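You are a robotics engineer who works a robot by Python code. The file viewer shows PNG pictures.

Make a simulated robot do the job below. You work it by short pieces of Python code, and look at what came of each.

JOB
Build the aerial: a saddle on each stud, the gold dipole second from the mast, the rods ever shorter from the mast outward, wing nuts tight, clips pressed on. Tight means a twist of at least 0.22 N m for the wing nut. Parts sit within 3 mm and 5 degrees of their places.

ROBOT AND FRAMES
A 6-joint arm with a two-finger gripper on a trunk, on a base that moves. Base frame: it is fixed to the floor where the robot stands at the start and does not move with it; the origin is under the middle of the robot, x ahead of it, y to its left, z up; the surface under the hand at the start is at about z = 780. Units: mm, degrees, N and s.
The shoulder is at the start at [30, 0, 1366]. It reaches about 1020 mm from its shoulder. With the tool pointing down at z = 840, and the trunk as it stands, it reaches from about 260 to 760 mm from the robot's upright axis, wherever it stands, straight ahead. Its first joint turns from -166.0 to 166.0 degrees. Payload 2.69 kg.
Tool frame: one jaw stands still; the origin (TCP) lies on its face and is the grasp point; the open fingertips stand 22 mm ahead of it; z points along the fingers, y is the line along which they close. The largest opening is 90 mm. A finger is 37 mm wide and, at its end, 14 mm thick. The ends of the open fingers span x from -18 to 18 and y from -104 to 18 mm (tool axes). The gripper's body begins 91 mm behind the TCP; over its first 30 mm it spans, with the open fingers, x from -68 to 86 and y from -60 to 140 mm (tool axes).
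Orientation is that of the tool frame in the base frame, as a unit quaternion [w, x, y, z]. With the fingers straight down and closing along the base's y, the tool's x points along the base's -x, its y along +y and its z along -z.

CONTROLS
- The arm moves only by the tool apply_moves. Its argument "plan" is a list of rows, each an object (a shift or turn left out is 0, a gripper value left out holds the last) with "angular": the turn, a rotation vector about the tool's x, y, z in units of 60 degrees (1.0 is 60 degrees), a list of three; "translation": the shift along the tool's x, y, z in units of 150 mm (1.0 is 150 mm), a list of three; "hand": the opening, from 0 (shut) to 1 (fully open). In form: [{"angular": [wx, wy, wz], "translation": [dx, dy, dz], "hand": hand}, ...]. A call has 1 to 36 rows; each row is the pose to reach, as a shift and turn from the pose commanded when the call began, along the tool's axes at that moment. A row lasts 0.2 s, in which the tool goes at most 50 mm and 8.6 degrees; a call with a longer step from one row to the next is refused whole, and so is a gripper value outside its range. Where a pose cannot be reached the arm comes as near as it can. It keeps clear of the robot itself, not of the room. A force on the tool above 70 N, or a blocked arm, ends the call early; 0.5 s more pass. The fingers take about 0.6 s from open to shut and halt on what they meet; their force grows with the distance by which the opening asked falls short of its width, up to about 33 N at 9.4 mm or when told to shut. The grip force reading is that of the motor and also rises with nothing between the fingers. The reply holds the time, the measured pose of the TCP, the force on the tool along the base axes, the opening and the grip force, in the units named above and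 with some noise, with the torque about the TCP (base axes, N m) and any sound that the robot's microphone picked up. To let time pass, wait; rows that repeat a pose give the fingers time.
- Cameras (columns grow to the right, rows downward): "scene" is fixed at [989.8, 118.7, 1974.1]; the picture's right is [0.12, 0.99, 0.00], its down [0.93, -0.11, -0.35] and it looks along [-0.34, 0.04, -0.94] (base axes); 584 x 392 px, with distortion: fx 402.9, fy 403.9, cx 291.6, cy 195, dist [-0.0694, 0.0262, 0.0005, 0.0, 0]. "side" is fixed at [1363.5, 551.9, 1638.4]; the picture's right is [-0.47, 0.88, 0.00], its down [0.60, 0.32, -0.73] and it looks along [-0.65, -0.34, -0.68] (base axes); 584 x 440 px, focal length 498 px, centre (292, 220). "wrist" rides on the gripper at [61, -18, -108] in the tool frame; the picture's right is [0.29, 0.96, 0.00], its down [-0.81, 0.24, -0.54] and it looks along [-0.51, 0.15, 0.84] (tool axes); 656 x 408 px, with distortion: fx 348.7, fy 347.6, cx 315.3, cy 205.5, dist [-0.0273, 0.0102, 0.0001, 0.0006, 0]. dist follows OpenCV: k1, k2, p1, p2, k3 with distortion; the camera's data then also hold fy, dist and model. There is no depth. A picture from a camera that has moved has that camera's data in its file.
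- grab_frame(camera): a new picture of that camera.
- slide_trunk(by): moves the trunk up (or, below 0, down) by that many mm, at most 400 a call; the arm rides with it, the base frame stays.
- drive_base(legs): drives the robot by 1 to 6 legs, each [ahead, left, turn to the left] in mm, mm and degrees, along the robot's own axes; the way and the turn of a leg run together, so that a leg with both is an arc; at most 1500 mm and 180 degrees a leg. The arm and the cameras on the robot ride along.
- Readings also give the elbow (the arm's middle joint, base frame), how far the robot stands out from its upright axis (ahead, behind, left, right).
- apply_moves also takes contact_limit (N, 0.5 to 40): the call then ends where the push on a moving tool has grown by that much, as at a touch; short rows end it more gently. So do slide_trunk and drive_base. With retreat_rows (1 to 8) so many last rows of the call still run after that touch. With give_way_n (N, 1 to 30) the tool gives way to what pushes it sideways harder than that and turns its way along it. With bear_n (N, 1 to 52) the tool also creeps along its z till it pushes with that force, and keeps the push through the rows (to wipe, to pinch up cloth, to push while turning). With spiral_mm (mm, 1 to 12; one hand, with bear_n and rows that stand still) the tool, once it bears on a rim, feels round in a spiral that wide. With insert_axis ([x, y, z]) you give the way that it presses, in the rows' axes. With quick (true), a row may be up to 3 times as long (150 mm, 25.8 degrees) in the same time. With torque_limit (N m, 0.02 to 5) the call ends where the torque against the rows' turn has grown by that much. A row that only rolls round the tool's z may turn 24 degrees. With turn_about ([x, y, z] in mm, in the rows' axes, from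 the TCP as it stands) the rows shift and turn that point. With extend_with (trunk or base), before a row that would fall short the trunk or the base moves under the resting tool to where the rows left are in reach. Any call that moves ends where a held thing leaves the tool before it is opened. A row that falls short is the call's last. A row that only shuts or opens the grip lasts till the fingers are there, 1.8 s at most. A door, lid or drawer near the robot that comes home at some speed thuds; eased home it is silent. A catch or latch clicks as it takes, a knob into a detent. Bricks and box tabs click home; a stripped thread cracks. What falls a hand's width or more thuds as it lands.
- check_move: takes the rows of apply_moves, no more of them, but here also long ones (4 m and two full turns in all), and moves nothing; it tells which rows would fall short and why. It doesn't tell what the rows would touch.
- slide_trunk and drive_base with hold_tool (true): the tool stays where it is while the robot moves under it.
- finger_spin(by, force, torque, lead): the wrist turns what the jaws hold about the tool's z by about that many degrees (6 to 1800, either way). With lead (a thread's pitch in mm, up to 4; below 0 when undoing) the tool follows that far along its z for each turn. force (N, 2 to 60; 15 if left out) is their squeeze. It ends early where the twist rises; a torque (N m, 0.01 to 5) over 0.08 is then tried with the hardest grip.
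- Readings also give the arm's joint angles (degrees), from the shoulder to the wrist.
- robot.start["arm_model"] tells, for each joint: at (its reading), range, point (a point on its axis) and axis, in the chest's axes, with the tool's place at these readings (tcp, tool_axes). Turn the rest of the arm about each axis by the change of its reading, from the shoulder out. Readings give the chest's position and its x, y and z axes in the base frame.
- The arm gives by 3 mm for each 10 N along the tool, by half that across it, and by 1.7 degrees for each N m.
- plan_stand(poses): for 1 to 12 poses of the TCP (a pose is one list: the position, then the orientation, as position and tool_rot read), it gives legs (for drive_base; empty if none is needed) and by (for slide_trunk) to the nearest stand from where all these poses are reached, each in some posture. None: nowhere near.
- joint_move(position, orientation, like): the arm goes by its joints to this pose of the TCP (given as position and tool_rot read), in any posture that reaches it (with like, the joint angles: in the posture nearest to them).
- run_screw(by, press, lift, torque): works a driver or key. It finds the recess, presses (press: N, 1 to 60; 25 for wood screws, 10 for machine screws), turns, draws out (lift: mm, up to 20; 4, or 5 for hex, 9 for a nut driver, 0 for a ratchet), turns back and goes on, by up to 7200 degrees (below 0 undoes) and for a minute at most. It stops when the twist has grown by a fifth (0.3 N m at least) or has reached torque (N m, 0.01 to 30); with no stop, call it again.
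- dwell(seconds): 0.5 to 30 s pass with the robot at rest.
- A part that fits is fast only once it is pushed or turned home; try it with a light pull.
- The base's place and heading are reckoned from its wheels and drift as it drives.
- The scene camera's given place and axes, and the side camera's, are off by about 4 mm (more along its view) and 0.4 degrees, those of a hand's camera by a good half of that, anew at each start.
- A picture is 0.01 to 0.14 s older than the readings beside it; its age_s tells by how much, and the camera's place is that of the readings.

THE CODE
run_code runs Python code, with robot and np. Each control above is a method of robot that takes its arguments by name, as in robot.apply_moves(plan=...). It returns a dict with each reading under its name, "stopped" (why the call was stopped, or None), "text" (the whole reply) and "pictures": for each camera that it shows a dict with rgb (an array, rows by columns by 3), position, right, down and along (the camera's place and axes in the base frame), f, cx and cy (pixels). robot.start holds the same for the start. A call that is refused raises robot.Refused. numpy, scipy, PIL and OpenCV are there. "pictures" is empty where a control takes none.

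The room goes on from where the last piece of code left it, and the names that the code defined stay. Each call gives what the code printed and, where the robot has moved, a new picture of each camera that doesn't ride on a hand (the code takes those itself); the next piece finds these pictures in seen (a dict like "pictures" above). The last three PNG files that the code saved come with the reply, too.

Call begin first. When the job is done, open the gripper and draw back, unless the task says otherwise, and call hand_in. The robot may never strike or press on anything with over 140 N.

Request:
begin()

```text
The code runs in /workdir/runs/start0.
clock: 0.0
position: [448.8, -190.8, 1134.7]
tool_rot: [-0.001, 0.0, 1.0, 0.001]
force: [0.9, 0.3, 0.6]
moment: [0.0, 0.01, -0.02]
width: 89.7
grasp_force: 0.0
joint angles: [24.5, 32.0, 0.0, 120.5, 0.1, 27.4, -24.6]
elbow: [255.7, -102.1, 1689.0]
trunk travel left (down, up): [-435.0, 105.0]
robot x, y, heading: [0.5, -1.4, -0.0]
stands out: [531.0, 270.0, 270.0, 298.0]
chest position: [4.7, -2.1, 1366.8]
chest axes: [[1.0, 0.0, -0.0027], [0.0, 1.0, 0.0011], [0.0027, -0.0011, 1.0]]
at 0 s; pictures: scene, side
```

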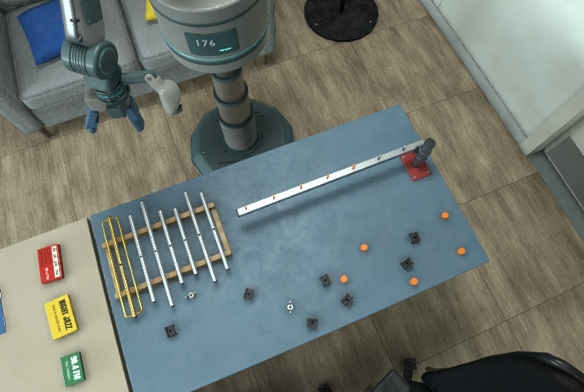

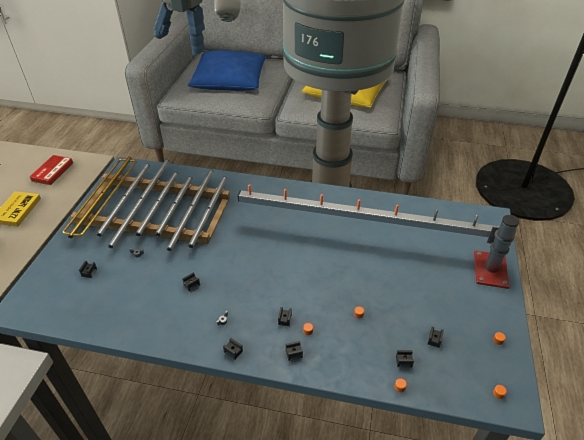

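```python
import numpy as np, cv2
from PIL import Image
print(robot.start.keys())
for k,v in robot.start.items():
    if k!='pictures': print(k, v)
for c,p in robot.start['pictures'].items():
    print(c,{k:v for k,v in p.items() if k!='rgb'})
def save(name,img,scale=1,crop=None):
    if crop is not None:
        x0,y0,x1,y1=crop; img=img[y0:y1,x0:x1]
    if scale!=1: img=cv2.resize(img,None,fx=scale,fy=scale,interpolation=cv2.INTER_CUBIC)
    Image.fromarray(img).save(name)
save('a.png',robot.start['pictures']['scene']['rgb'],3,(70,90,510,392))
save('b.png',robot.start['pictures']['side']['rgb'],3,(40,130,560,430))
r=robot.grab_frame(camera='wrist')
print(r.keys()); p=r['pictures']['wrist']; print({k:v for k,v in p.items() if k!='rgb'})
save('c.png',p['rgb'],2)
```

```text
dict_keys(['stopped', 'text', 'clock', 'position', 'tool_rot', 'force', 'moment', 'width', 'grasp_force', 'joint angles', 'elbow', 'trunk travel left (down, up)', 'robot x, y, heading', 'stands out', 'chest position', 'chest axes', 'pictures', 'arm_model'])
stopped None
text clock: 0.0
position: [448.8, -190.8, 1134.7]
tool_rot: [-0.001, 0.0, 1.0, 0.001]
force: [0.9, 0.3, 0.6]
moment: [0.0, 0.01, -0.02]
width: 89.7
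grasp_force: 0.0
joint angles: [24.5, 32.0, 0.0, 120.5, 0.1, 27.4, -24.6]
elbow: [255.7, -102.1, 1689.0]
trunk travel left (down, up): [-435.0, 105.0]
robot x, y, heading: [0.5, -1.4, -0.0]
stands out: [531.0, 270.0, 270.0, 298.0]
chest position: [4.7, -2.1, 1366.8]
chest axes: [[1.0, 0.0, -0.0027], [0.0, 1.0, 0.0011], [0.0027, -0.0011, 1.0]]
clock 0.0
position [448.8, -190.8, 1134.7]
tool_rot [-0.001, 0.0, 1.0, 0.001]
force [0.9, 0.3, 0.6]
moment [0.0, 0.01, -0.02]
width 89.7
grasp_force 0.0
joint angles [24.5, 32.0, 0.0, 120.5, 0.1, 27.4, -24.6]
elbow [255.7, -102.1, 1689.0]
trunk travel left (down, up) [-435.0, 105.0]
robot x, y, heading [0.5, -1.4, -0.0]
stands out [531.0, 270.0, 270.0, 298.0]
chest position [4.7, -2.1, 1366.8]
chest axes [[1.0, 0.0, -0.0027], [0.0, 1.0, 0.0011], [0.0027, -0.0011, 1.0]]
arm_model {'at': [24.49, 32.03, 0.0, 120.49, 0.07, 27.39, -24.55], 'range': [[-164.0, 164.0], [-84.0, 118.0], [0.0, 0.0], [2.0, 147.0], [-164.0, 164.0], [-115.0, 115.0], [-172.0, 172.0]], 'point': [[26.8, 1.3, -172.4], [26.3, 1.5, 0.7], [84.7, -25.2, 104.1], [251.7, -101.2, 324.4], [334.1, -138.8, 236.6], [441.6, -187.7, 11.1], [441.9, -187.8, -58.9]], 'axis': [[0.0027, -0.0011, -1.0], [0.4146, 0.91, 0.0001], [0.0, 0.0, 0.0], [0.4146, 0.91, 0.0001], [0.4223, -0.1922, -0.8858], [0.4155, 0.9096, 0.0007], [0.0043, -0.0012, -1.0]], 'slides': [False, False, False, False, False, False, False], 'tcp': [442.7, -188.0, -226.9], 'tool_axes': [[-1.0, -0.0001, -0.0043], [0.0, 1.0, -0.0012], [0.0043, -0.0012, -1.0]]}
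scene {'position': array([ 989.8,  118.7, 1974.1]), 'right': array([0.1189, 0.9929, 0.    ]), 'down': array([ 0.9311, -0.1115, -0.3472]), 'along': array([-0.3448,  0.0413, -0.9378]), 'f': 402.9, 'cx': 291.6, 'cy': 195.0, 'fy': 403.9, 'dist': array([-0.0694,  0.0262,  0.0005,  0.    ,  0.    ]), 'model': 'radial', 'age_s': 0.027}
wrist {'position': array([ 388.7, -207.8, 1243.4]), 'right': array([-2.882e-01,  9.576e-01,  7.000e-04]), 'down': array([0.8089, 0.2431, 0.5352]), 'along': array([ 0.5123,  0.1549, -0.8447]), 'f': 348.7, 'cx': 315.3, 'cy': 205.5, 'fy': 347.6, 'dist': array([-0.0273,  0.0102,  0.0001,  0.0006,  0.    ]), 'model': 'radial', 'age_s': 0.037}
side {'position': array([1363.5,  551.9, 1638.4]), 'right': array([-0.466 ,  0.8848,  0.    ]), 'down': array([ 0.603 ,  0.3176, -0.7318]), 'along': array([-0.6475, -0.3411, -0.6815]), 'f': 497.9, 'cx': 292.0, 'cy': 220.0, 'age_s': 0.03}
dict_keys(['stopped', 'text', 'taken', 'pictures'])
{'position': array([ 388.7, -207.8, 1243.4]), 'right': array([-2.882e-01,  9.576e-01,  7.000e-04]), 'down': array([0.8089, 0.2431, 0.5352]), 'along': array([ 0.5123,  0.1549, -0.8447]), 'f': 348.7, 'cx': 315.3, 'cy': 205.5, 'fy': 347.6, 'dist': array([-0.0273,  0.0102,  0.0001,  0.0006,  0.    ]), 'model': 'radial', 'age_s': 0.037}
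at 0 s; pictures: a.png, b.png, c.png
```

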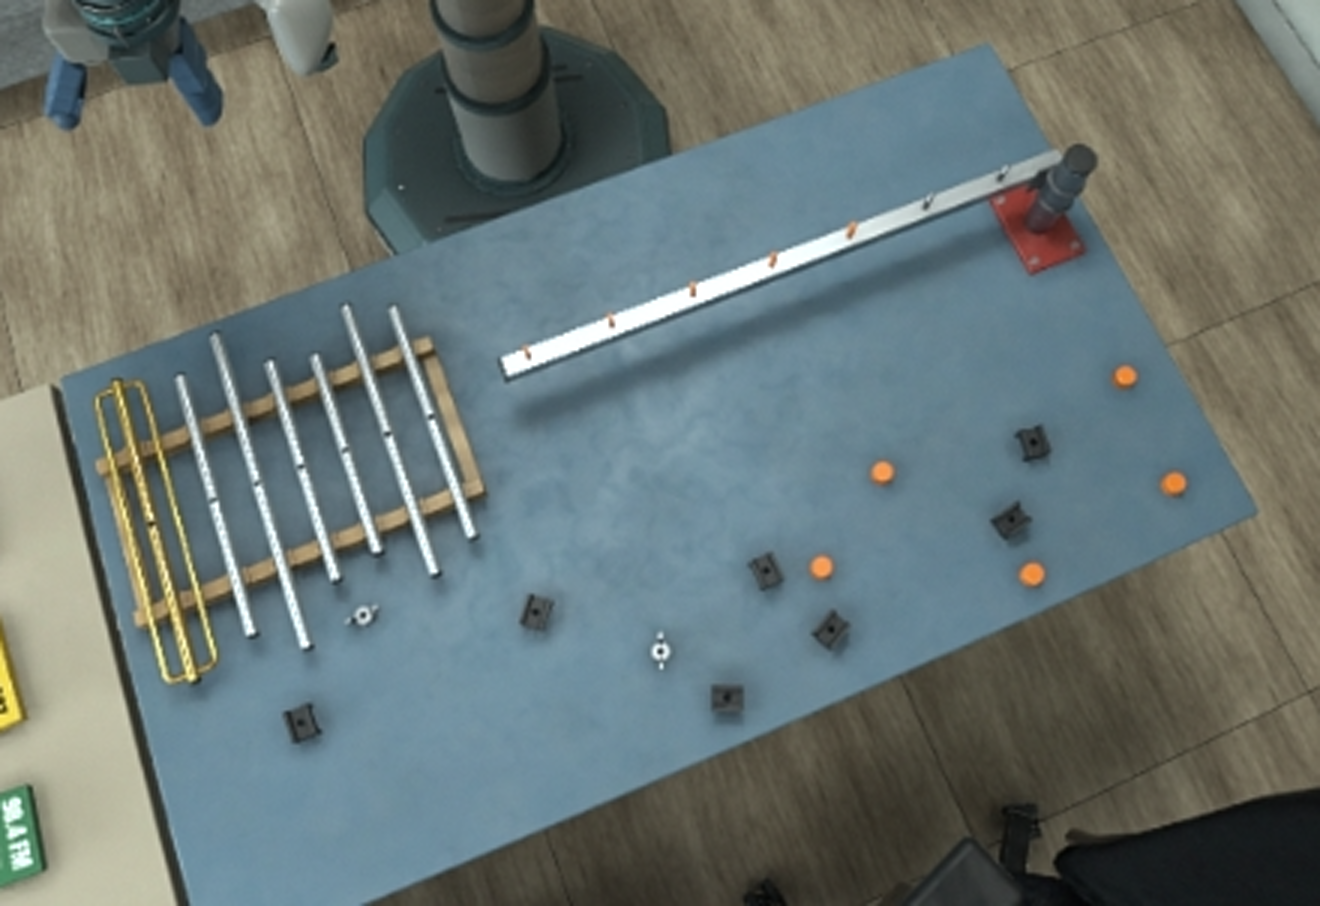

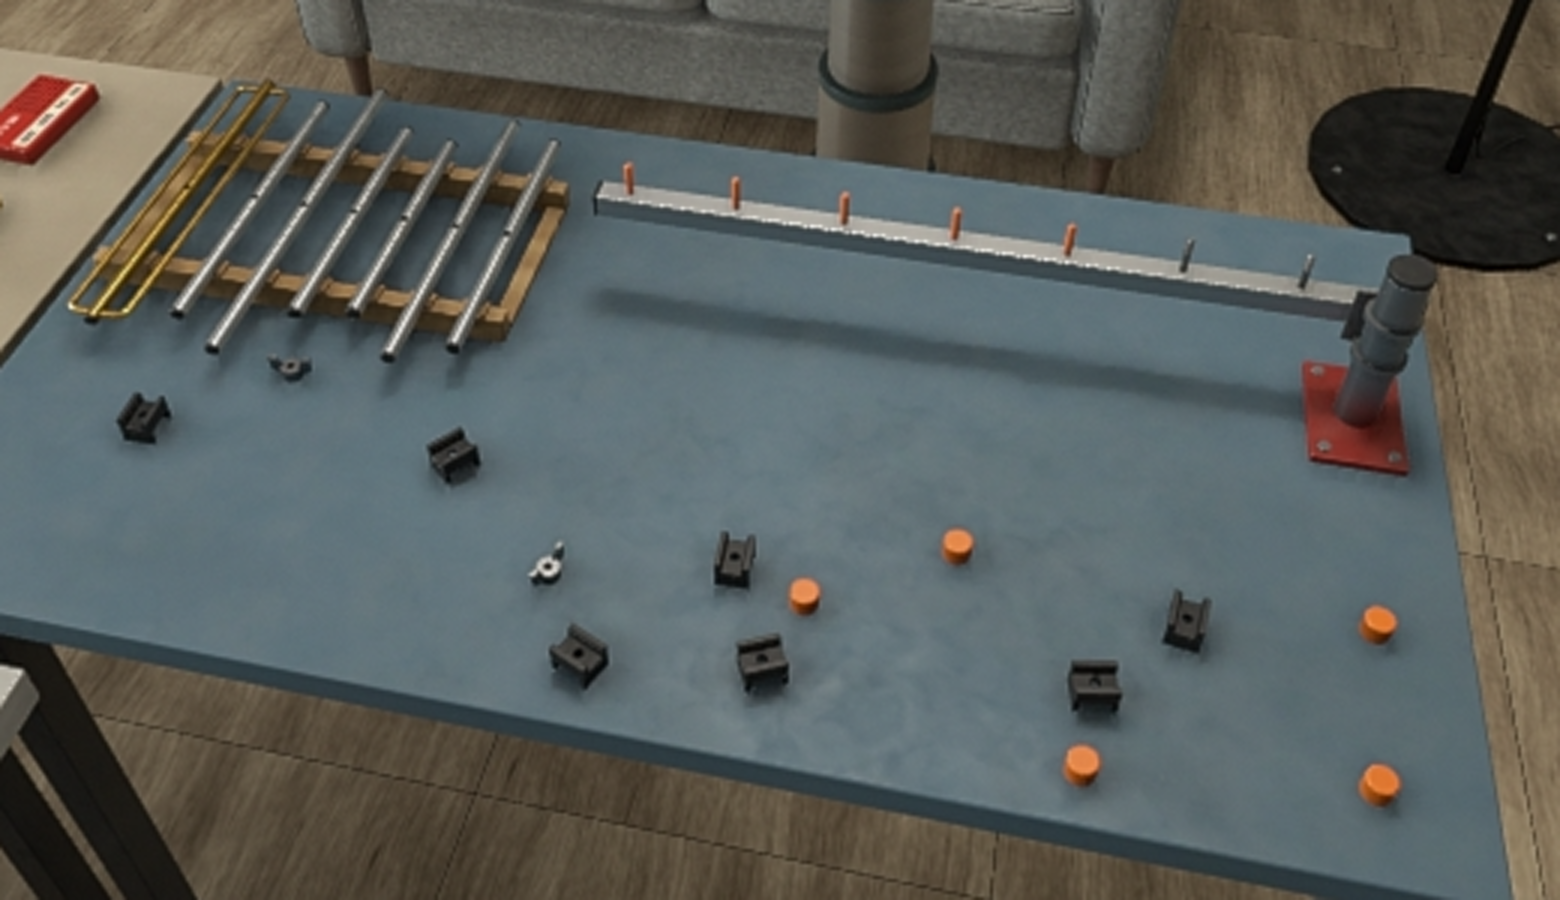

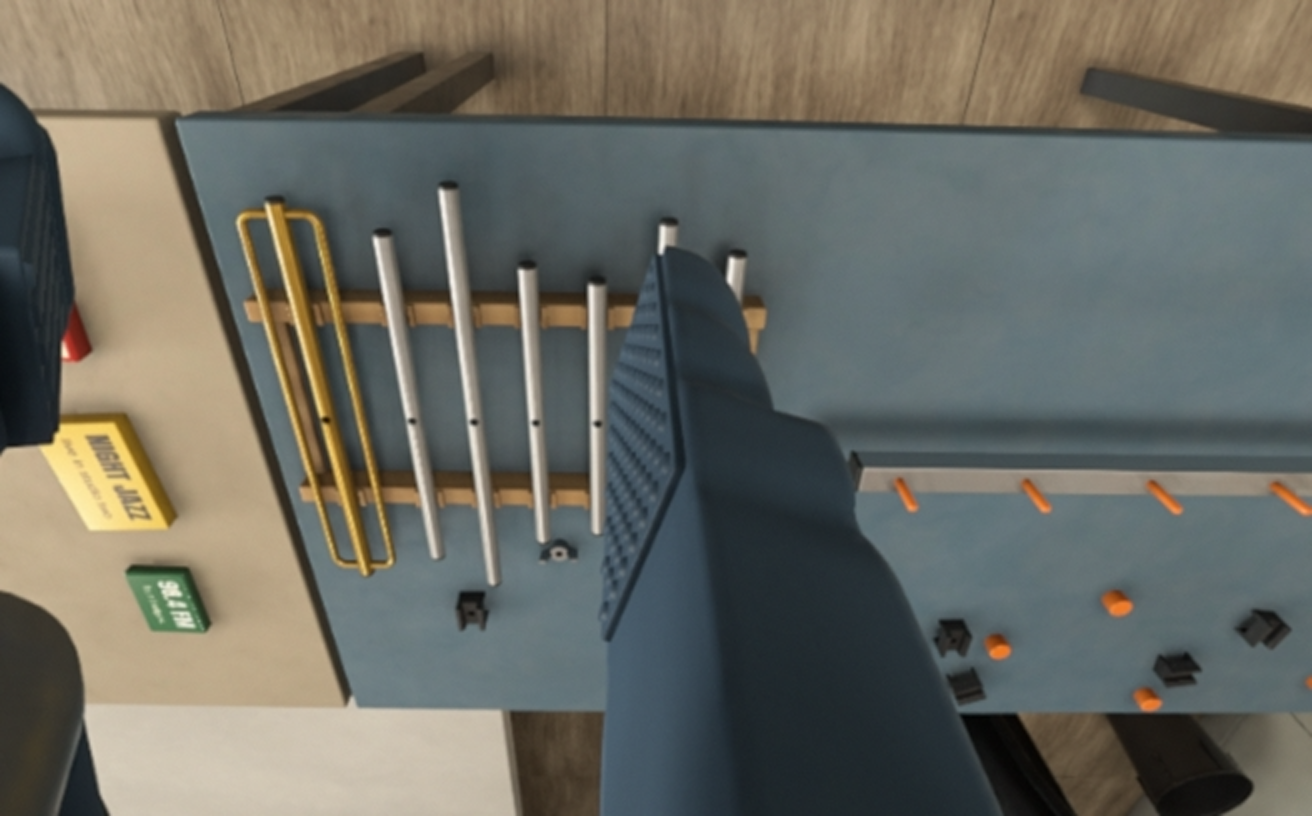

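```python
from scipy.spatial.transform import Rotation as Rot
np.set_printoptions(precision=2,suppress=True,linewidth=150)
def K_of(p):
    return np.array([[p['f'],0,p['cx']],[0,p.get('fy',p['f']),p['cy']],[0,0,1.]]), np.array(p.get('dist',np.zeros(5)),float)
def Rc(p):
    M=np.array([p['right'],p['down'],p['along']],float).T
    u,s,vt=np.linalg.svd(M); return u@vt
def ray(p,uv):
    K,d=K_of(p)
    n=cv2.undistortPoints(np.array([[uv]],float),K,d)[0,0]
    v=Rc(p)@np.array([n[0],n[1],1.]); return np.array(p['position'],float),v/np.linalg.norm(v)
def onz(p,uv,z):
    o,v=ray(p,uv); return o+v*(z-o[2])/v[2]
def proj(p,X):
    K,d=K_of(p); X=np.atleast_2d(np.array(X,float))
    Xc=(X-np.array(p['position']))@Rc(p)
    uv,_=cv2.projectPoints(Xc,np.zeros(3),np.zeros(3),K,d)
    return uv[:,0,:].squeeze()
def tri(obs):
    A=np.zeros((3,3));b=np.zeros(3)
    for p,uv in obs:
        o,v=ray(p,uv);M=np.eye(3)-np.outer(v,v);A+=M;b+=M@o
    X=np.linalg.solve(A,b)
    res=[np.linalg.norm((np.eye(3)-np.outer(ray(p,uv)[1],ray(p,uv)[1]))@(X-ray(p,uv)[0])) for p,uv in obs]
    return X,np.array(res)
S0=robot.start['pictures']['scene'];D0=robot.start['pictures']['side'];W0=p
fa=lambda x,y:((x+.5)/3-.5+70,(y+.5)/3-.5+90)
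fb=lambda x,y:((x+.5)/3-.5+40,(y+.5)/3-.5+130)
items={'clip':[((882,470),(958,541)),((821,565),(805,590)),((1031,573),(1081,759)),((1126,375),(1378,619)),((1174,482),(1380,779))],
'sad':[((301,722),(144,414)),((537,611),(454,454)),((766,570),(735,556)),((727,698),(578,653)),((831,630),(763,658)),((1011,520),(1095,682)),((1033,442),(1187,618))],
'nut':[((363,615),(291,367)),((660,651),(548,566))],
'studtop':[((528,348),(628,164)),((611,315),(735,178)),((693,284),(845,193)),((773,254),(957,208)),((853,224),(1072,225)),((930,195),(1190,240)),((1006,167),(1310,256))],
'studbase':[((528,360),(630,194)),((611,327),(736,208)),((693,296),(844,224)),((772,266),(955,239)),((850,237),(1069,255)),((926,208),(1184,271)),((1001,180),(1303,288))],
'rodhole':[((151,523),(188,187)),((213,501),(257,194)),((256,484),(306,203)),((301,466),(355,211)),((345,450),(405,217)),((388,434),(456,226)),((431,417),(508,233))],
'masttop':[((1080,160),(1411,271))],'corner':[((990,44),(1408,237)),((63,378),(224,82))]}
for k,L in items.items():
    for a,b in L:
        X,res=tri([(S0,fa(*a)),(D0,fb(*b))]);print(k,X,res)
```

```text
clip [736.65 373.69 782.15] [7.19 7.19]
clip [822.84 296.8  781.37] [6.86 6.86]
clip [855.87 503.37 780.7 ] [8.34 8.34]
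clip [670.28 645.74 787.35] [8.25 8.25]
clip [785.74 669.1  784.14] [9.13 9.13]
sad [ 913.2  -217.22  783.67] [4.04 4.04]
sad [835.17  14.28 782.41] [4.58 4.58]
sad [821.45 241.92 783.57] [6.62 6.62]
sad [936.37 187.1  781.52] [5.84 5.84]
sad [885.41 296.45 783.92] [7.46 7.46]
sad [802.35 493.79 784.54] [8.58 8.58]
sad [727.45 532.95 785.43] [8.3 8.3]
nut [ 819.37 -155.59  778.01] [4.17 4.17]
nut [885.35 129.13 777.9 ] [5.81 5.81]
studtop [610.51  37.25 906.64] [4.27 4.27]
studtop [586.37 118.17 905.65] [4.88 4.88]
studtop [563.51 199.95 905.05] [5.91 5.91]
studtop [541.23 281.43 905.06] [6.99 6.99]
studtop [518.76 364.14 904.24] [7.1 7.1]
studtop [496.89 445.93 905.54] [8.01 8.01]
studtop [476.24 527.56 907.51] [8.26 8.26]
studbase [610.12  34.87 874.43] [5.85 5.85]
studbase [586.3  117.55 874.59] [5.91 5.91]
studbase [563.81 200.57 874.2 ] [5.94 5.94]
studbase [541.2  282.89 874.49] [6.87 6.87]
studbase [519.24 365.74 874.91] [7.69 7.69]
studbase [497.2  447.72 875.67] [7.75 7.75]
studbase [475.64 530.42 876.56] [7.88 7.88]
rodhole [ 712.07 -354.45  807.  ] [3.88 3.88]
rodhole [ 697.4  -289.87  812.96] [5.42 5.42]
rodhole [ 684.19 -248.37  809.22] [5.55 5.55]
rodhole [ 671.77 -204.28  808.63] [4.51 4.51]
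rodhole [ 661.29 -159.08  811.93] [4.81 4.81]
rodhole [ 649.11 -115.96  809.82] [5.14 5.14]
rodhole [636.6  -72.02 810.14] [5.36 5.36]
masttop [488.47 593.33 931.26] [8.3 8.3]
corner [255.82 593.21 779.3 ] [8.7 8.7]
corner [ 543.28 -470.24  773.58] [2.04 2.04]
at 0 s; pictures: none, as the robot has not moved
```

```python
def q2R(q): return Rot.from_quat([q[1],q[2],q[3],q[0]]).as_matrix()
def R2q(R):
    x,y,z,w=Rot.from_matrix(R).as_quat(); return [float(w),float(x),float(y),float(z)]
def Rz(a): return Rot.from_euler('z',a,degrees=True).as_matrix()
RD=np.diag([-1.,1,-1])
def Rdown(yaw): return Rz(yaw)@RD
last=None
def upd(r):
    global last
    if 'position' in r: last=r
    return r
for i in range(5):
    r=upd(robot.dwell(seconds=0.5)); print(r['position'],r['tool_rot'],r['force'],r['moment'],r['width'],r['joint angles'])
print(r['text'])
TH=15.1
U=np.array([np.cos(np.radians(TH)),np.sin(np.radians(TH)),0]);V=np.array([-U[1],U[0],0]);Z=np.array([0,0,1.])
def T(u,v,z): return u*U+v*V+z*Z
q=R2q(Rdown(TH))
pts=[T(824,-448,800),T(952,-64,800),T(903,267,800),T(841,325,800),T(598,0,900),T(595,-527,820),T(598,387,900)]
r=robot.plan_stand(poses=[list(map(float,x))+q for x in pts]);print(r)
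pts+= [T(933,440,800),T(957,262,800)]
r=robot.plan_stand(poses=[list(map(float,x))+q for x in pts]);print(r)
r=robot.grab_frame(camera='wrist');print(r['text'],r['taken'])
```

```text
[449.2, -190.8, 1134.3] [-0.001, 0.0, 1.0, 0.001] [-0.1, -0.4, 0.3] [0.0, -0.04, 0.02] 89.7 [24.5, 32.1, 0.0, 120.4, 0.1, 27.5, -24.6]
[449.2, -190.8, 1134.4] [-0.001, 0.0, 1.0, 0.001] [-0.8, -0.1, 0.3] [-0.01, 0.0, 0.03] 89.7 [24.5, 32.1, 0.0, 120.4, 0.1, 27.5, -24.6]
[449.2, -190.8, 1134.4] [-0.001, 0.0, 1.0, 0.001] [-0.3, -0.3, -0.2] [0.01, 0.02, -0.01] 89.7 [24.5, 32.1, 0.0, 120.4, 0.1, 27.5, -24.6]
[449.2, -190.8, 1134.3] [-0.001, 0.0, 1.0, 0.001] [-0.1, -0.6, -0.1] [-0.01, 0.01, -0.01] 89.7 [24.5, 32.1, 0.0, 120.4, 0.1, 27.5, -24.6]
[449.2, -190.8, 1134.3] [-0.001, 0.0, 1.0, 0.001] [-0.9, 0.3, 0.2] [-0.03, 0.04, -0.02] 89.7 [24.5, 32.1, 0.0, 120.4, 0.1, 27.5, -24.6]
clock: 2.5
position: [449.2, -190.8, 1134.3]
tool_rot: [-0.001, 0.0, 1.0, 0.001]
force: [-0.9, 0.3, 0.2]
mean force: [-0.15, 0.22, 0.11]
moment: [-0.03, 0.04, -0.02]
width: 89.7
grasp_force: 0.1
joint angles: [24.5, 32.1, 0.0, 120.4, 0.1, 27.5, -24.6]
elbow: [257.5, -103.4, 1690.2]
trunk travel left (down, up): [-435.0, 105.0]
robot x, y, heading: [0.5, -1.4, -0.0]
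stands out: [531.0, 270.0, 270.0, 298.0]
chest position: [4.7, -2.0, 1366.8]
chest axes: [[1.0, 0.0, -0.0027], [0.0, 1.0, 0.0011], [0.0027, -0.0011, 1.0]]
{'stopped': None, 'text': 'legs: [[300.0, 0.0, 0.0]]\nby: -100.0', 'legs': [[300.0, 0.0, 0.0]], 'by': -100.0, 'pictures': {}}
{'stopped': None, 'text': 'legs: None\nby: None', 'legs': None, 'by': None, 'pictures': {}}
taken
at 3 s; pictures: scene, side
```

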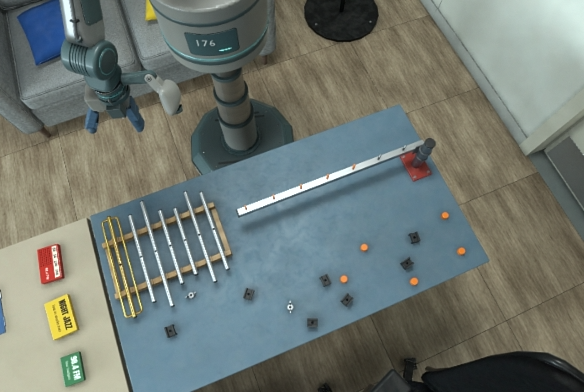

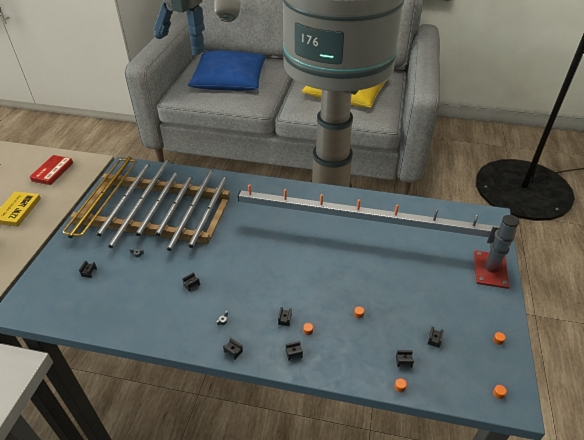

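```python
def pose(r=None):
    r=r or last
    return np.array(r['position'],float), q2R(r['tool_rot'])
def rows_to(p0,R0,p1,R1,hand=None,step=45.,astep=8.,nmin=1):
    d=R0.T@(np.array(p1,float)-p0); w=Rot.from_matrix(R0.T@R1).as_rotvec(degrees=True)
    n=int(max(nmin,np.ceil(np.linalg.norm(d)/step),np.ceil(np.linalg.norm(w)/astep)))
    rows=[]
    for i in range(1,n+1):
        row={'translation':[float(x) for x in d*i/n/150],'angular':[float(x) for x in w*i/n/60]}
        if hand is not None: row['hand']=float(hand)
        rows.append(row)
    return rows
def brief(r):
    p,R=pose(r)
    s=f"t={r['clock']} uvz=({p@U:.1f},{p@V:.1f},{p[2]:.1f}) F={r.get('mean force',r['force'])} M={r['moment']} w={r['width']} g={r['grasp_force']}"
    if r.get('stopped'): s+=' STOP:'+str(r['stopped'])
    known=('clock','position','tool_rot','force','mean force','moment','width','grasp_force','joint angles','elbow','trunk travel','robot x','stands out','chest')
    ex=[l for l in r['text'].split('\n') if not l.startswith(known)]
    if ex: s+=' | '+' | '.join(ex)
    return s
def move(p1,R1=None,hand=None,step=45.,astep=8.,hold=0,v=False,**kw):
    p0,R0=pose()
    if R1 is None: R1=R0
    rows=rows_to(p0,R0,p1,R1,hand,step,astep)
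    if len(rows)+hold>36:
        h=rows[29]; r=upd(robot.apply_moves(plan=rows[:30],**kw))
        if r['stopped']: print(brief(r)); return r
        return move(p1,R1,hand,step,astep,hold,v,**kw)
    rows+= [rows[-1]]*hold
    r=upd(robot.apply_moves(plan=rows,**kw))
    if v or r['stopped']: print(brief(r))
    return r
def err(p1,R1):
    p0,R0=pose(); return np.array(p1)-p0, Rot.from_matrix(R1@R0.T).as_rotvec(degrees=True)
def goto(p1,R1=None,hand=None,step=45.,astep=8.,tol=0.4,atol=0.25,n=3,v=False,**kw):
    if R1 is None: R1=pose()[1]
    r=move(p1,R1,hand,step,astep,hold=1,**kw)
    for i in range(n):
        if r['stopped']: break
        e,a=err(p1,R1)
        if np.linalg.norm(e)<tol and np.linalg.norm(a)<atol: break
        if np.linalg.norm(e)>15: print('far off',e,a,brief(r)); break
        r=move(p1,R1,None,step,astep,hold=1,**kw)
    if v: print(brief(r),*err(p1,R1))
    return r
def wrist(): return robot.grab_frame(camera='wrist')['pictures']['wrist']
def grip(h,n=1): 
    return upd(robot.apply_moves(plan=[{'hand':float(h)}]*n))
# chest size from side cam
o=np.array(D0['position']);
for uv in [(338,93),(283,66),(394,66),(321,110),(350,110)]:
    o,v=ray(D0,uv); t=-(o[:2]@v[:2])/(v[:2]@v[:2]); print(uv,o+t*v, o+v*(t-150/np.linalg.norm(v[:2])))
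r=goto(T(560,-200,1020),Rdown(TH),v=True)
w1=wrist();save('a.png',w1['rgb'],2)
s1=robot.grab_frame(camera='side')['pictures']['side']
r=grip(0);print(brief(r))
w2=wrist();save('b.png',w2['rgb'],2)
s2=robot.grab_frame(camera='side')['pictures']['side']
c=proj(s1,pose()[0]).astype(int);print(c)
cr=lambda s:s['rgb'][max(0,c[1]-100):c[1]+30,c[0]-70:c[0]+70]
save('c.png',np.hstack([cr(s1),cr(s2)]),5)
```

```text
(338, 93) [ -0.81   2.01 838.82] [138.31  58.08 920.36]
(283, 66) [  84.59 -153.38  933.3 ] [ 215.94  -80.95 1005.72]
(394, 66) [-44.69 160.97 948.81] [  99.85  201.1  1019.58]
(321, 110) [ 20.5  -46.05 774.22] [157.54  14.96 862.39]
(350, 110) [-15.82  42.87 779.69] [124.9  94.8 867.3]
t=7.2 uvz=(561.4,-200.5,1020.6) F=[0.0, -0.2, 0.1] M=[-0.02, 0.01, 0.0] w=89.7 g=0.1 | joints allow a turn about the tool's z of: [190.0, -150.0] [-1.43  0.09 -0.6 ] [-0.34 -0.05  0.15]
t=8.3 uvz=(561.1,-200.8,1020.3) F=[-0.13, 0.04, 0.02] M=[-0.02, 0.02, -0.01] w=0.0 g=25.5 | joints allow a turn about the tool's z of: [190.0, -150.0]
[215 130]
at 8 s; pictures: scene, side, a.png, b.png, c.png
```

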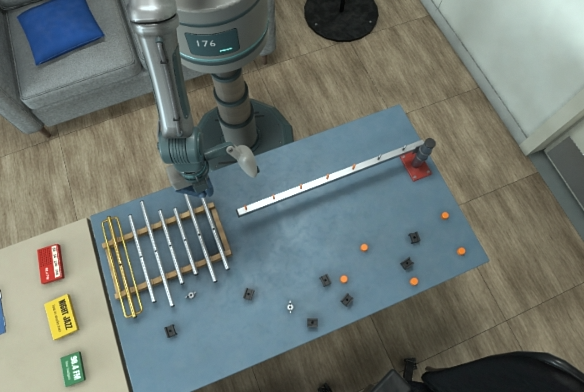

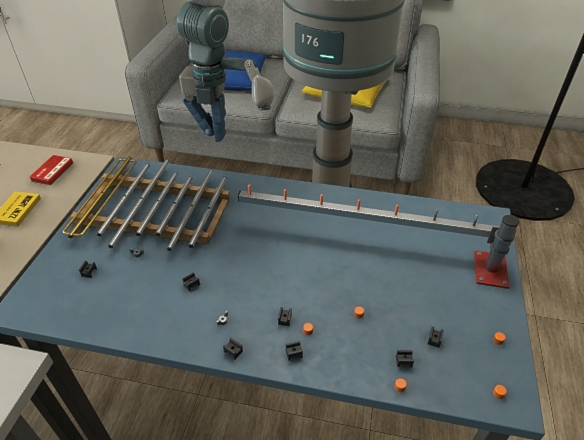

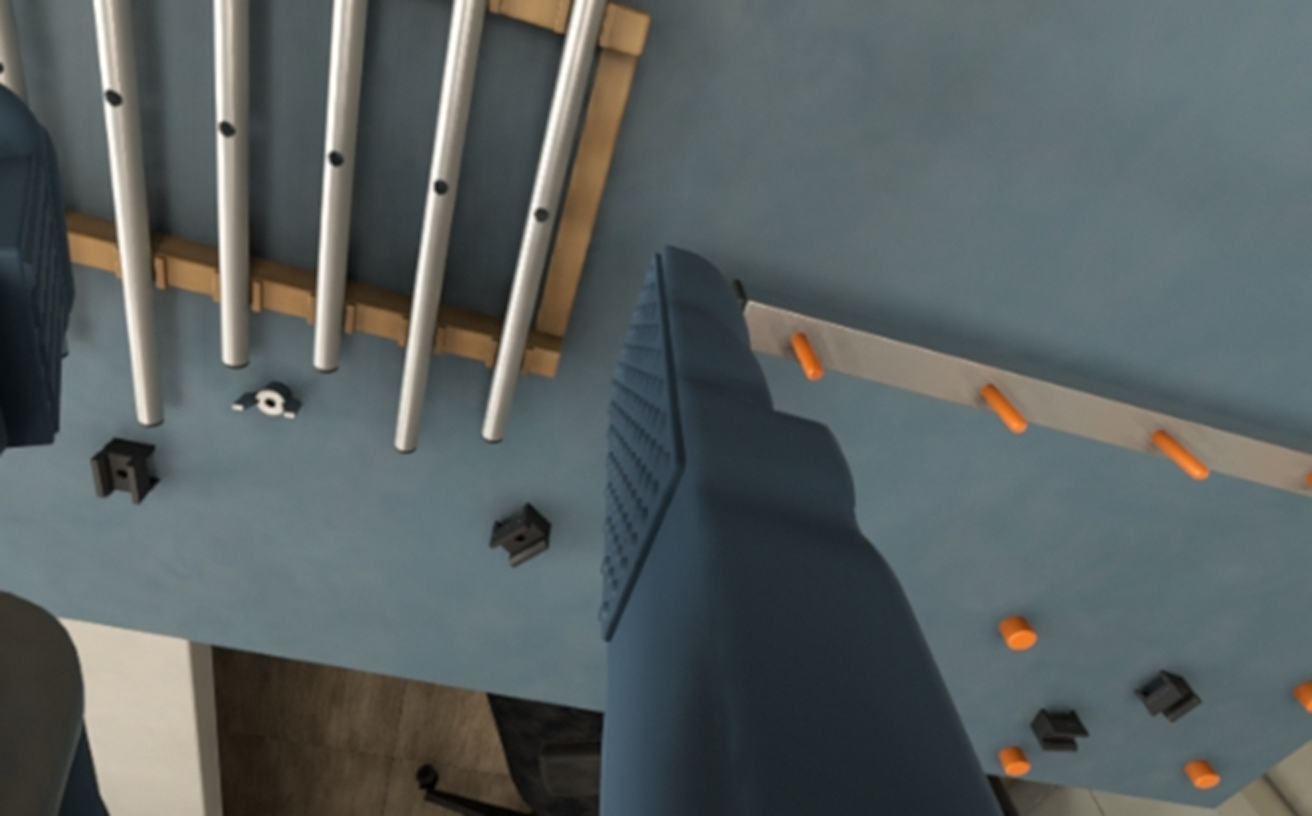

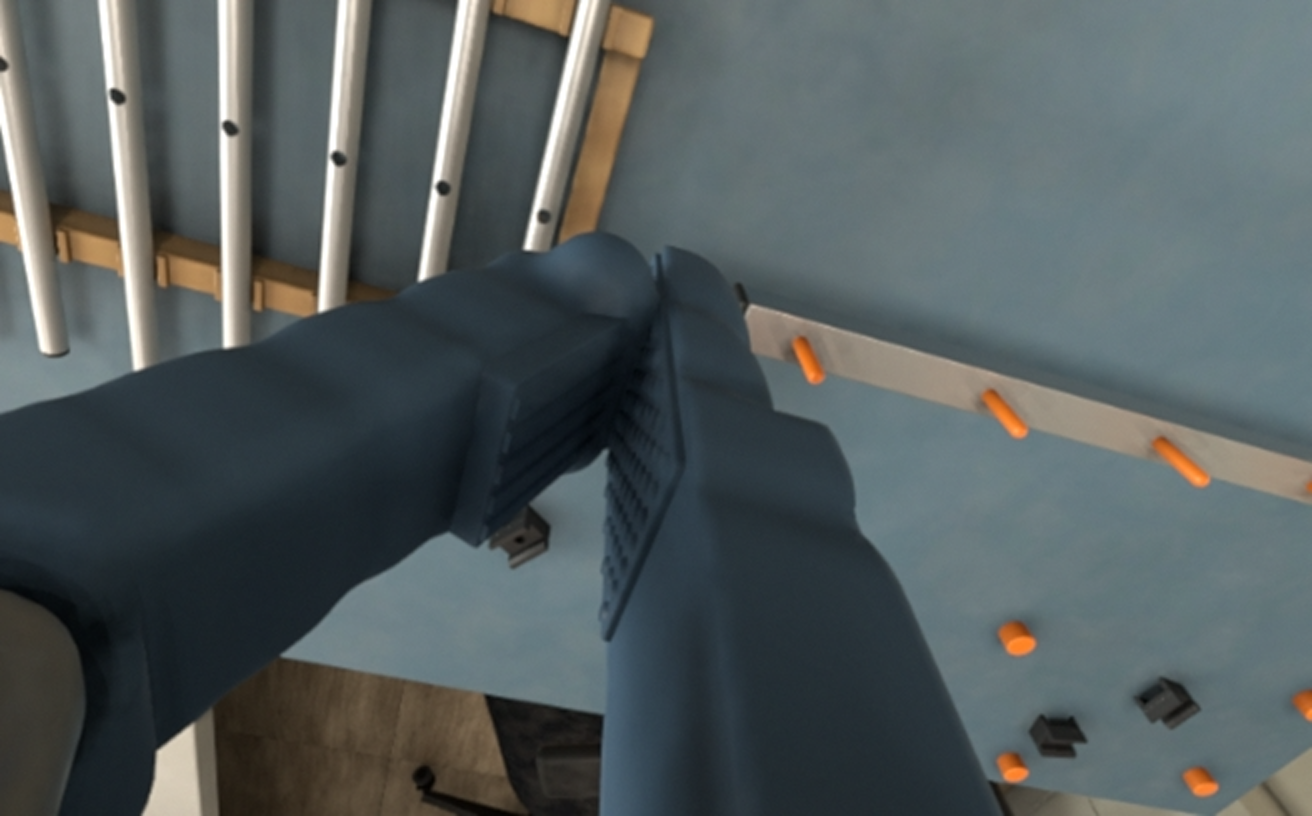

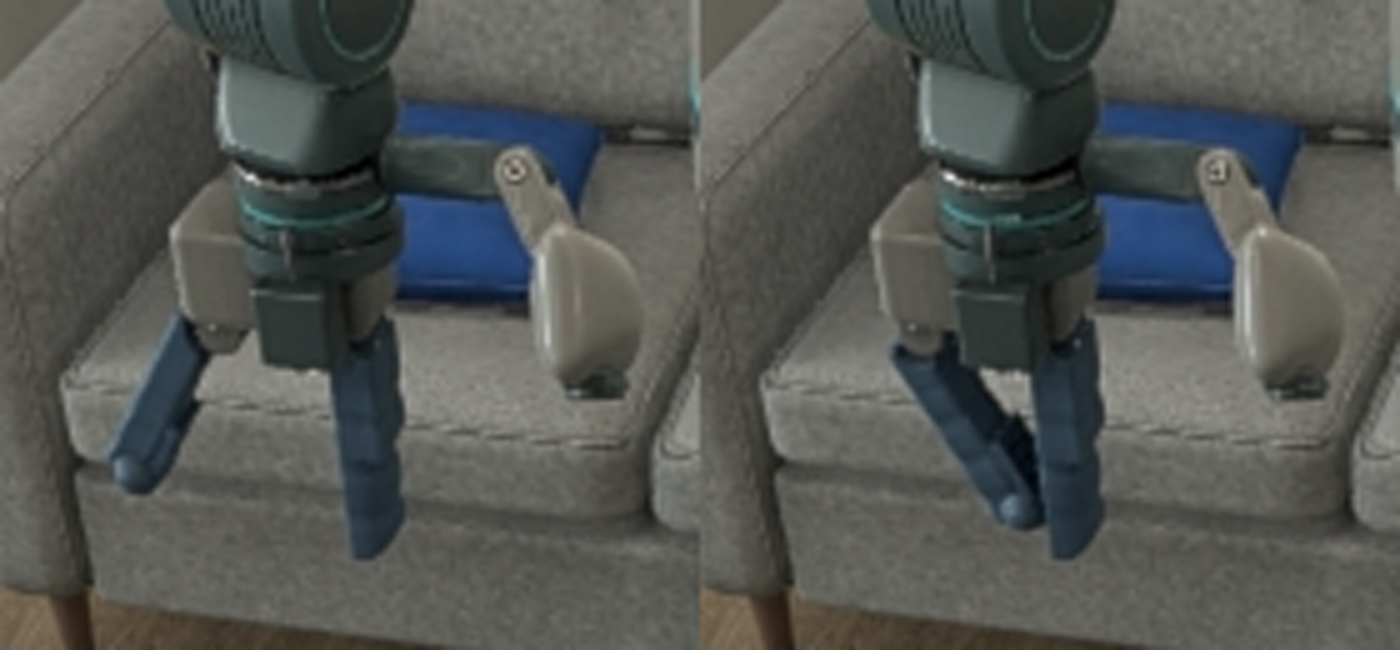

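```python
def uvz(X): X=np.array(X); return np.array([X@U,X@V,X@Z]).T
for uv in [(545,40),(243,33),(208,33)]: print('leg foot',uvz(onz(W0,uv,0)))
r=grip(0.5)
r=goto(T(480,-200,1100),Rdown(TH),v=True,n=0)
tgt=T(250,-20,0)
r=upd(robot.drive_base(legs=[[float(tgt[0]),float(tgt[1]),0.]],contact_limit=15))
print(r['text'])
```

```text
leg foot [443.32 455.2    0.  ]
leg foot [ 453.93 -530.93    0.  ]
leg foot [ 456.56 -644.27    0.  ]
t=10.5 uvz=(480.4,-198.8,1101.5) F=[-0.1, -0.9, 0.6] M=[-0.01, 0.02, -0.02] w=44.8 g=0.1 | joints allow a turn about the tool's z of: [190.0, -150.0] [-0.07 -1.25 -1.5 ] [-0.2  -0.26  0.28]
clock: 15.9
position: [758.0, -26.3, 1101.1]
tool_rot: [-0.004, -0.126, 0.992, 0.001]
force: [1.2, 0.9, -0.5]
moment: [-0.01, 0.05, -0.01]
width: 44.8
grasp_force: 0.1
joint angles: [8.0, 38.7, 0.0, 114.8, 0.2, 26.8, -23.0]
elbow: [556.5, 4.2, 1659.7]
trunk travel left (down, up): [-435.0, 105.0]
robot x, y, heading: [244.9, 42.5, -0.3]
stands out: [571.0, 270.0, 270.0, 270.0]
chest position: [246.8, 46.9, 1365.0]
chest axes: [[1.0, -0.0086, -0.0036], [0.0086, 1.0, 0.0002], [0.0035, -0.0002, 1.0]]
at 16 s; pictures: scene, side
```

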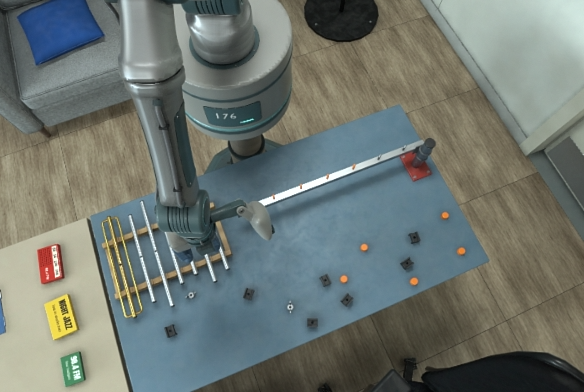

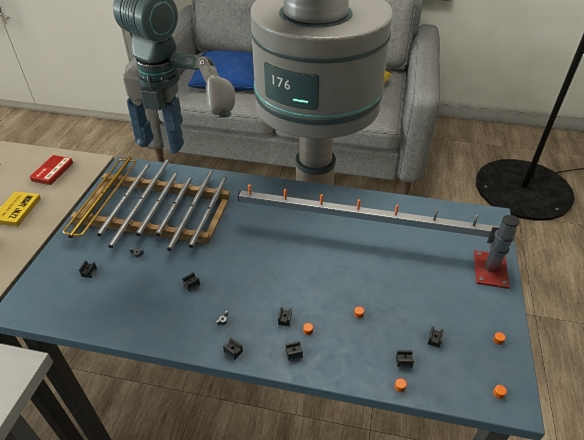

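```python
r=upd(robot.slide_trunk(by=-50,contact_limit=15));print(brief(r),r['chest position'])
def rel(d,w=(0,0,0),hand=None,n=2,**kw):
    row={'translation':[float(x)/150 for x in d],'angular':[float(x)/60 for x in w]}
    if hand is not None: row['hand']=float(hand)
    return upd(robot.apply_moves(plan=[row]*n,**kw))
def show():
    p,R=pose(); print(uvz(p), Rot.from_matrix(R@Rdown(TH).T).as_rotvec(degrees=True), last['joint angles'],last['chest position'],last['clock'])
show()
for ax in range(3):
    for s in [1,1,1,1,-1,-1,-1,-1]:
        d=np.zeros(3);d[ax]=s; rel(d); print(d,end=' ');show()
```

```text
t=19.4 uvz=(723.4,-221.8,1051.5) F=[0.7, 0.3, 1.1] M=[-0.02, 0.01, -0.01] w=44.8 g=0.0 [246.5, 44.5, 1316.8]
[ 723.4  -221.81 1051.5 ] [ 0.18  0.37 -0.74] [8.0, 38.9, 0.0, 114.7, 0.2, 26.7, -23.0] [246.5, 44.5, 1316.8] 19.4
[1. 0. 0.] [ 723.39 -223.36 1049.  ] [ 0.05  0.47 -0.74] [8.0, 39.0, 0.0, 114.8, 0.2, 26.4, -23.1] [246.6, 44.5, 1316.8] 19.9
[1. 0. 0.] [ 722.13 -223.43 1048.3 ] [ 0.05  0.47 -0.74] [8.1, 38.9, 0.0, 115.0, 0.2, 26.3, -23.1] [246.6, 44.5, 1316.8] 20.4
[1. 0. 0.] [ 720.37 -222.65 1050.4 ] [ 0.07  0.36 -0.74] [8.1, 38.7, 0.0, 115.2, 0.2, 26.3, -23.2] [246.4, 44.5, 1316.8] 20.9
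[1. 0. 0.] [ 718.8  -222.33 1050.2 ] [ 0.05  0.47 -0.74] [8.2, 38.7, 0.0, 115.5, 0.2, 26.1, -23.3] [246.6, 44.5, 1316.8] 21.7
[-1.  0.  0.] [ 720.8  -221.83 1049.6 ] [ 0.05  0.47 -0.74] [8.1, 38.8, 0.0, 115.2, 0.1, 26.2, -23.1] [246.6, 44.6, 1316.8] 22.3
[-1.  0.  0.] [ 722.87 -222.6  1050.3 ] [ 0.07  0.36 -0.74] [8.1, 38.8, 0.0, 115.0, 0.2, 26.4, -23.1] [246.5, 44.5, 1316.8] 23.0
[-1.  0.  0.] [ 722.25 -223.36 1050.5 ] [ 0.05  0.47 -0.74] [8.1, 38.9, 0.0, 114.8, 0.2, 26.5, -23.1] [246.6, 44.5, 1316.8] 23.5
[-1.  0.  0.] [ 723.74 -222.83 1051.5 ] [ 0.07  0.36 -0.74] [8.0, 38.8, 0.0, 114.8, 0.2, 26.6, -23.0] [246.6, 44.5, 1316.8] 24.0
[0. 1. 0.] [ 723.84 -222.86 1051.5 ] [ 0.07  0.36 -0.74] [8.0, 38.8, 0.0, 114.8, 0.2, 26.6, -23.0] [246.6, 44.5, 1316.8] 24.5
[0. 1. 0.] [ 723.66 -219.29 1051.6 ] [ 0.07  0.36 -0.74] [7.8, 38.9, 0.0, 114.8, 0.1, 26.6, -22.8] [246.6, 44.6, 1316.8] 25.0
[0. 1. 0.] [ 722.97 -219.93 1051.1 ] [ 0.07  0.36 -0.74] [7.7, 38.8, 0.0, 114.9, 0.2, 26.5, -22.7] [246.6, 44.6, 1316.8] 25.5
[0. 1. 0.] [ 724.27 -218.94 1049.9 ] [ 0.07  0.36 -0.74] [7.6, 38.8, 0.0, 114.9, 0.2, 26.5, -22.7] [246.6, 44.6, 1316.8] 26.0
[ 0. -1.  0.] [ 724.37 -218.96 1049.8 ] [ 0.07  0.36 -0.74] [7.6, 38.9, 0.0, 114.9, 0.2, 26.5, -22.7] [246.6, 44.6, 1316.8] 26.5
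[ 0. -1.  0.] [ 723.09 -221.41 1051.  ] [ 0.07  0.36 -0.74] [7.8, 38.9, 0.0, 114.9, 0.2, 26.5, -22.8] [246.6, 44.5, 1316.8] 27.0
[ 0. -1.  0.] [ 725.5  -222.06 1050.5 ] [ 0.05  0.47 -0.74] [7.9, 39.0, 0.0, 114.6, 0.2, 26.6, -23.0] [246.7, 44.5, 1316.8] 27.5
[ 0. -1.  0.] [ 725.45 -222.26 1050.4 ] [ 0.05  0.47 -0.74] [7.9, 39.1, 0.0, 114.6, 0.2, 26.6, -23.0] [246.6, 44.6, 1316.8] 28.0
[0. 0. 1.] [ 725.47 -222.57 1050.1 ] [ 0.05  0.47 -0.74] [8.0, 39.1, 0.0, 114.6, 0.2, 26.5, -23.0] [246.6, 44.6, 1316.8] 28.5
[0. 0. 1.] [ 724.38 -222.38 1047.8 ] [ 0.05  0.47 -0.74] [8.0, 39.3, 0.0, 114.5, 0.2, 26.4, -23.1] [246.6, 44.5, 1316.8] 29.1
[0. 0. 1.] [ 723.71 -222.93 1047.8 ] [ 0.05  0.47 -0.74] [8.0, 39.3, 0.0, 114.7, 0.2, 26.3, -23.1] [246.6, 44.6, 1316.8] 29.5
[0. 0. 1.] [ 723.7  -223.75 1046.5 ] [ 0.05  0.47 -0.74] [8.1, 39.4, 0.0, 114.6, 0.2, 26.2, -23.1] [246.7, 44.5, 1316.8] 30.0
[ 0.  0. -1.] [ 723.93 -223.3  1047.6 ] [ 0.07  0.36 -0.85] [8.0, 39.3, 0.0, 114.6, 0.2, 26.3, -23.0] [246.6, 44.5, 1316.8] 30.5
[ 0.  0. -1.] [ 724.53 -223.36 1047.8 ] [ 0.07  0.36 -0.85] [8.0, 39.2, 0.0, 114.6, 0.2, 26.4, -23.1] [246.5, 44.5, 1316.8] 31.1
[ 0.  0. -1.] [ 723.07 -222.24 1050.2 ] [ 0.07  0.36 -0.85] [8.0, 39.0, 0.0, 114.8, 0.2, 26.5, -23.0] [246.5, 44.5, 1316.8] 31.7
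[ 0.  0. -1.] [ 723.   -223.25 1050.4 ] [ 0.07  0.36 -0.85] [8.0, 38.9, 0.0, 114.7, 0.2, 26.6, -23.0] [246.5, 44.5, 1316.8] 32.3
at 32 s; pictures: scene, side
```

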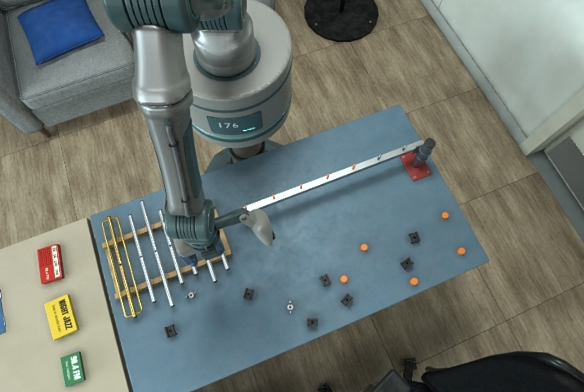

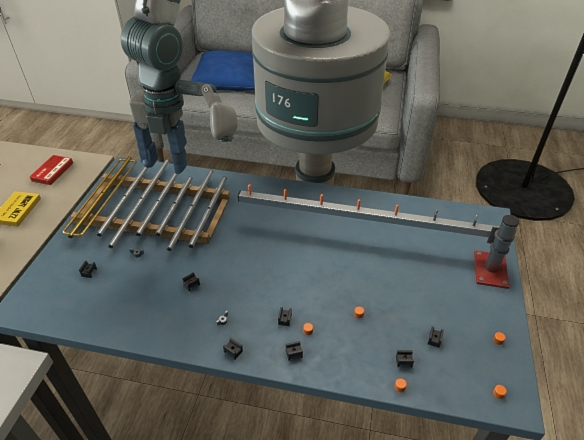

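```python
def Rt(yaw): return Rdown(TH+yaw)
def snap(n=1):
    r=upd(robot.dwell(seconds=0.5))
    p=wrist()
    if n>1:
        acc=p['rgb'].astype(np.float32)
        for i in range(n-1): acc+=wrist()['rgb']
        p['rgb']=(acc/n).round().astype(np.uint8)
    p['tcp']=np.array(r['position'],float);p['q']=r['tool_rot'];p['j']=r['joint angles'];p['w']=r['width']
    return p
cal=[]
grip(0.6)
for (u,v,z,yaw) in [(600,-330,960,0),(600,-380,900,0),(620,-300,880,0),(600,-340,920,45),(610,-360,920,90),(600,-400,950,135),(600,-400,920,45),(600,-340,920,-45),(600,-350,920,-90),(600,-350,950,-135),(560,-380,1000,0),(640,-450,900,0)]:
    r=goto(T(u,v,z),Rt(yaw),n=0)
    if r['stopped']: break
    cal.append(snap()); show()
def sheet(L,name,cols=3,scale=1):
    ims=[p['rgb'] if isinstance(p,dict) else p for p in L]
    while len(ims)%cols: ims.append(np.zeros_like(ims[0]))
    save(name,np.vstack([np.hstack(ims[i:i+cols]) for i in range(0,len(ims),cols)]),scale)
sheet(cal[:6],'a.png',2);sheet(cal[6:],'b.png',2)
```

```text
[ 603.39 -330.29  961.  ] [0.11 0.02 0.07] [27.2, 48.1, 0.0, 120.1, 0.4, 11.7, -43.1] [246.6, 43.8, 1317.7] 34.9
[ 599.46 -380.19  900.3 ] [-0.1  -0.13  0.07] [31.9, 57.8, 0.0, 111.2, -0.3, 10.6, -47.1] [247.4, 44.4, 1317.8] 36.5
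[ 619.63 -298.52  879.1 ] [-0.1  -0.13  0.07] [22.6, 59.4, 0.0, 116.6, -1.5, 3.6, -36.7] [247.6, 45.1, 1317.8] 38.6
[ 598.55 -340.17  918.6 ] [ 0.09  0.25 44.9 ] [28.4, 54.2, 0.0, 117.1, -1.4, 8.7, -87.5] [247.4, 44.7, 1317.8] 40.8
[ 611.85 -360.75  920.9 ] [-0.03  0.25 90.17] [29.1, 54.8, 0.0, 113.3, -0.5, 11.7, -134.4] [247.5, 44.6, 1317.8] 43.2
[ 599.71 -395.38  947.  ] [ -0.14   2.16 130.45] [32.2, 52.0, 0.0, 111.9, -6.3, 15.6, -172.2] [247.4, 44.4, 1317.8] 45.2
[ 600.89 -399.84  919.4 ] [-0.03  0.23 45.41] [33.1, 56.0, 0.0, 109.4, -0.6, 14.6, -93.5] [247.4, 44.3, 1317.8] 48.3
[ 600.48 -339.55  921.1 ] [  0.15  -0.22 -45.12] [28.4, 54.0, 0.0, 117.2, 1.4, 8.7, -0.3] [247.4, 44.7, 1317.8] 51.8
[ 598.49 -349.99  918.9 ] [  0.22   0.29 -90.31] [29.5, 54.4, 0.0, 115.9, 1.6, 9.6, 43.7] [247.5, 44.6, 1317.8] 53.8
[ 601.67 -351.27  951.1 ] [  -0.     -0.   -134.69] [29.2, 50.0, 0.0, 117.5, 0.0, 12.2, 89.9] [247.4, 44.7, 1317.8] 55.9
[ 560.12 -378.17 1000.9 ] [-0.21 -0.14  0.19] [35.3, 42.9, 0.0, 120.8, -0.3, 15.9, -50.7] [245.7, 44.1, 1317.6] 60.2
[ 640.26 -448.16  900.7 ] [ 0.07  0.36 -0.51] [33.5, 62.1, 0.0, 95.8, -0.3, 22.2, -48.2] [245.1, 43.3, 1318.0] 62.1
at 62 s; pictures: scene, side, a.png, b.png
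```

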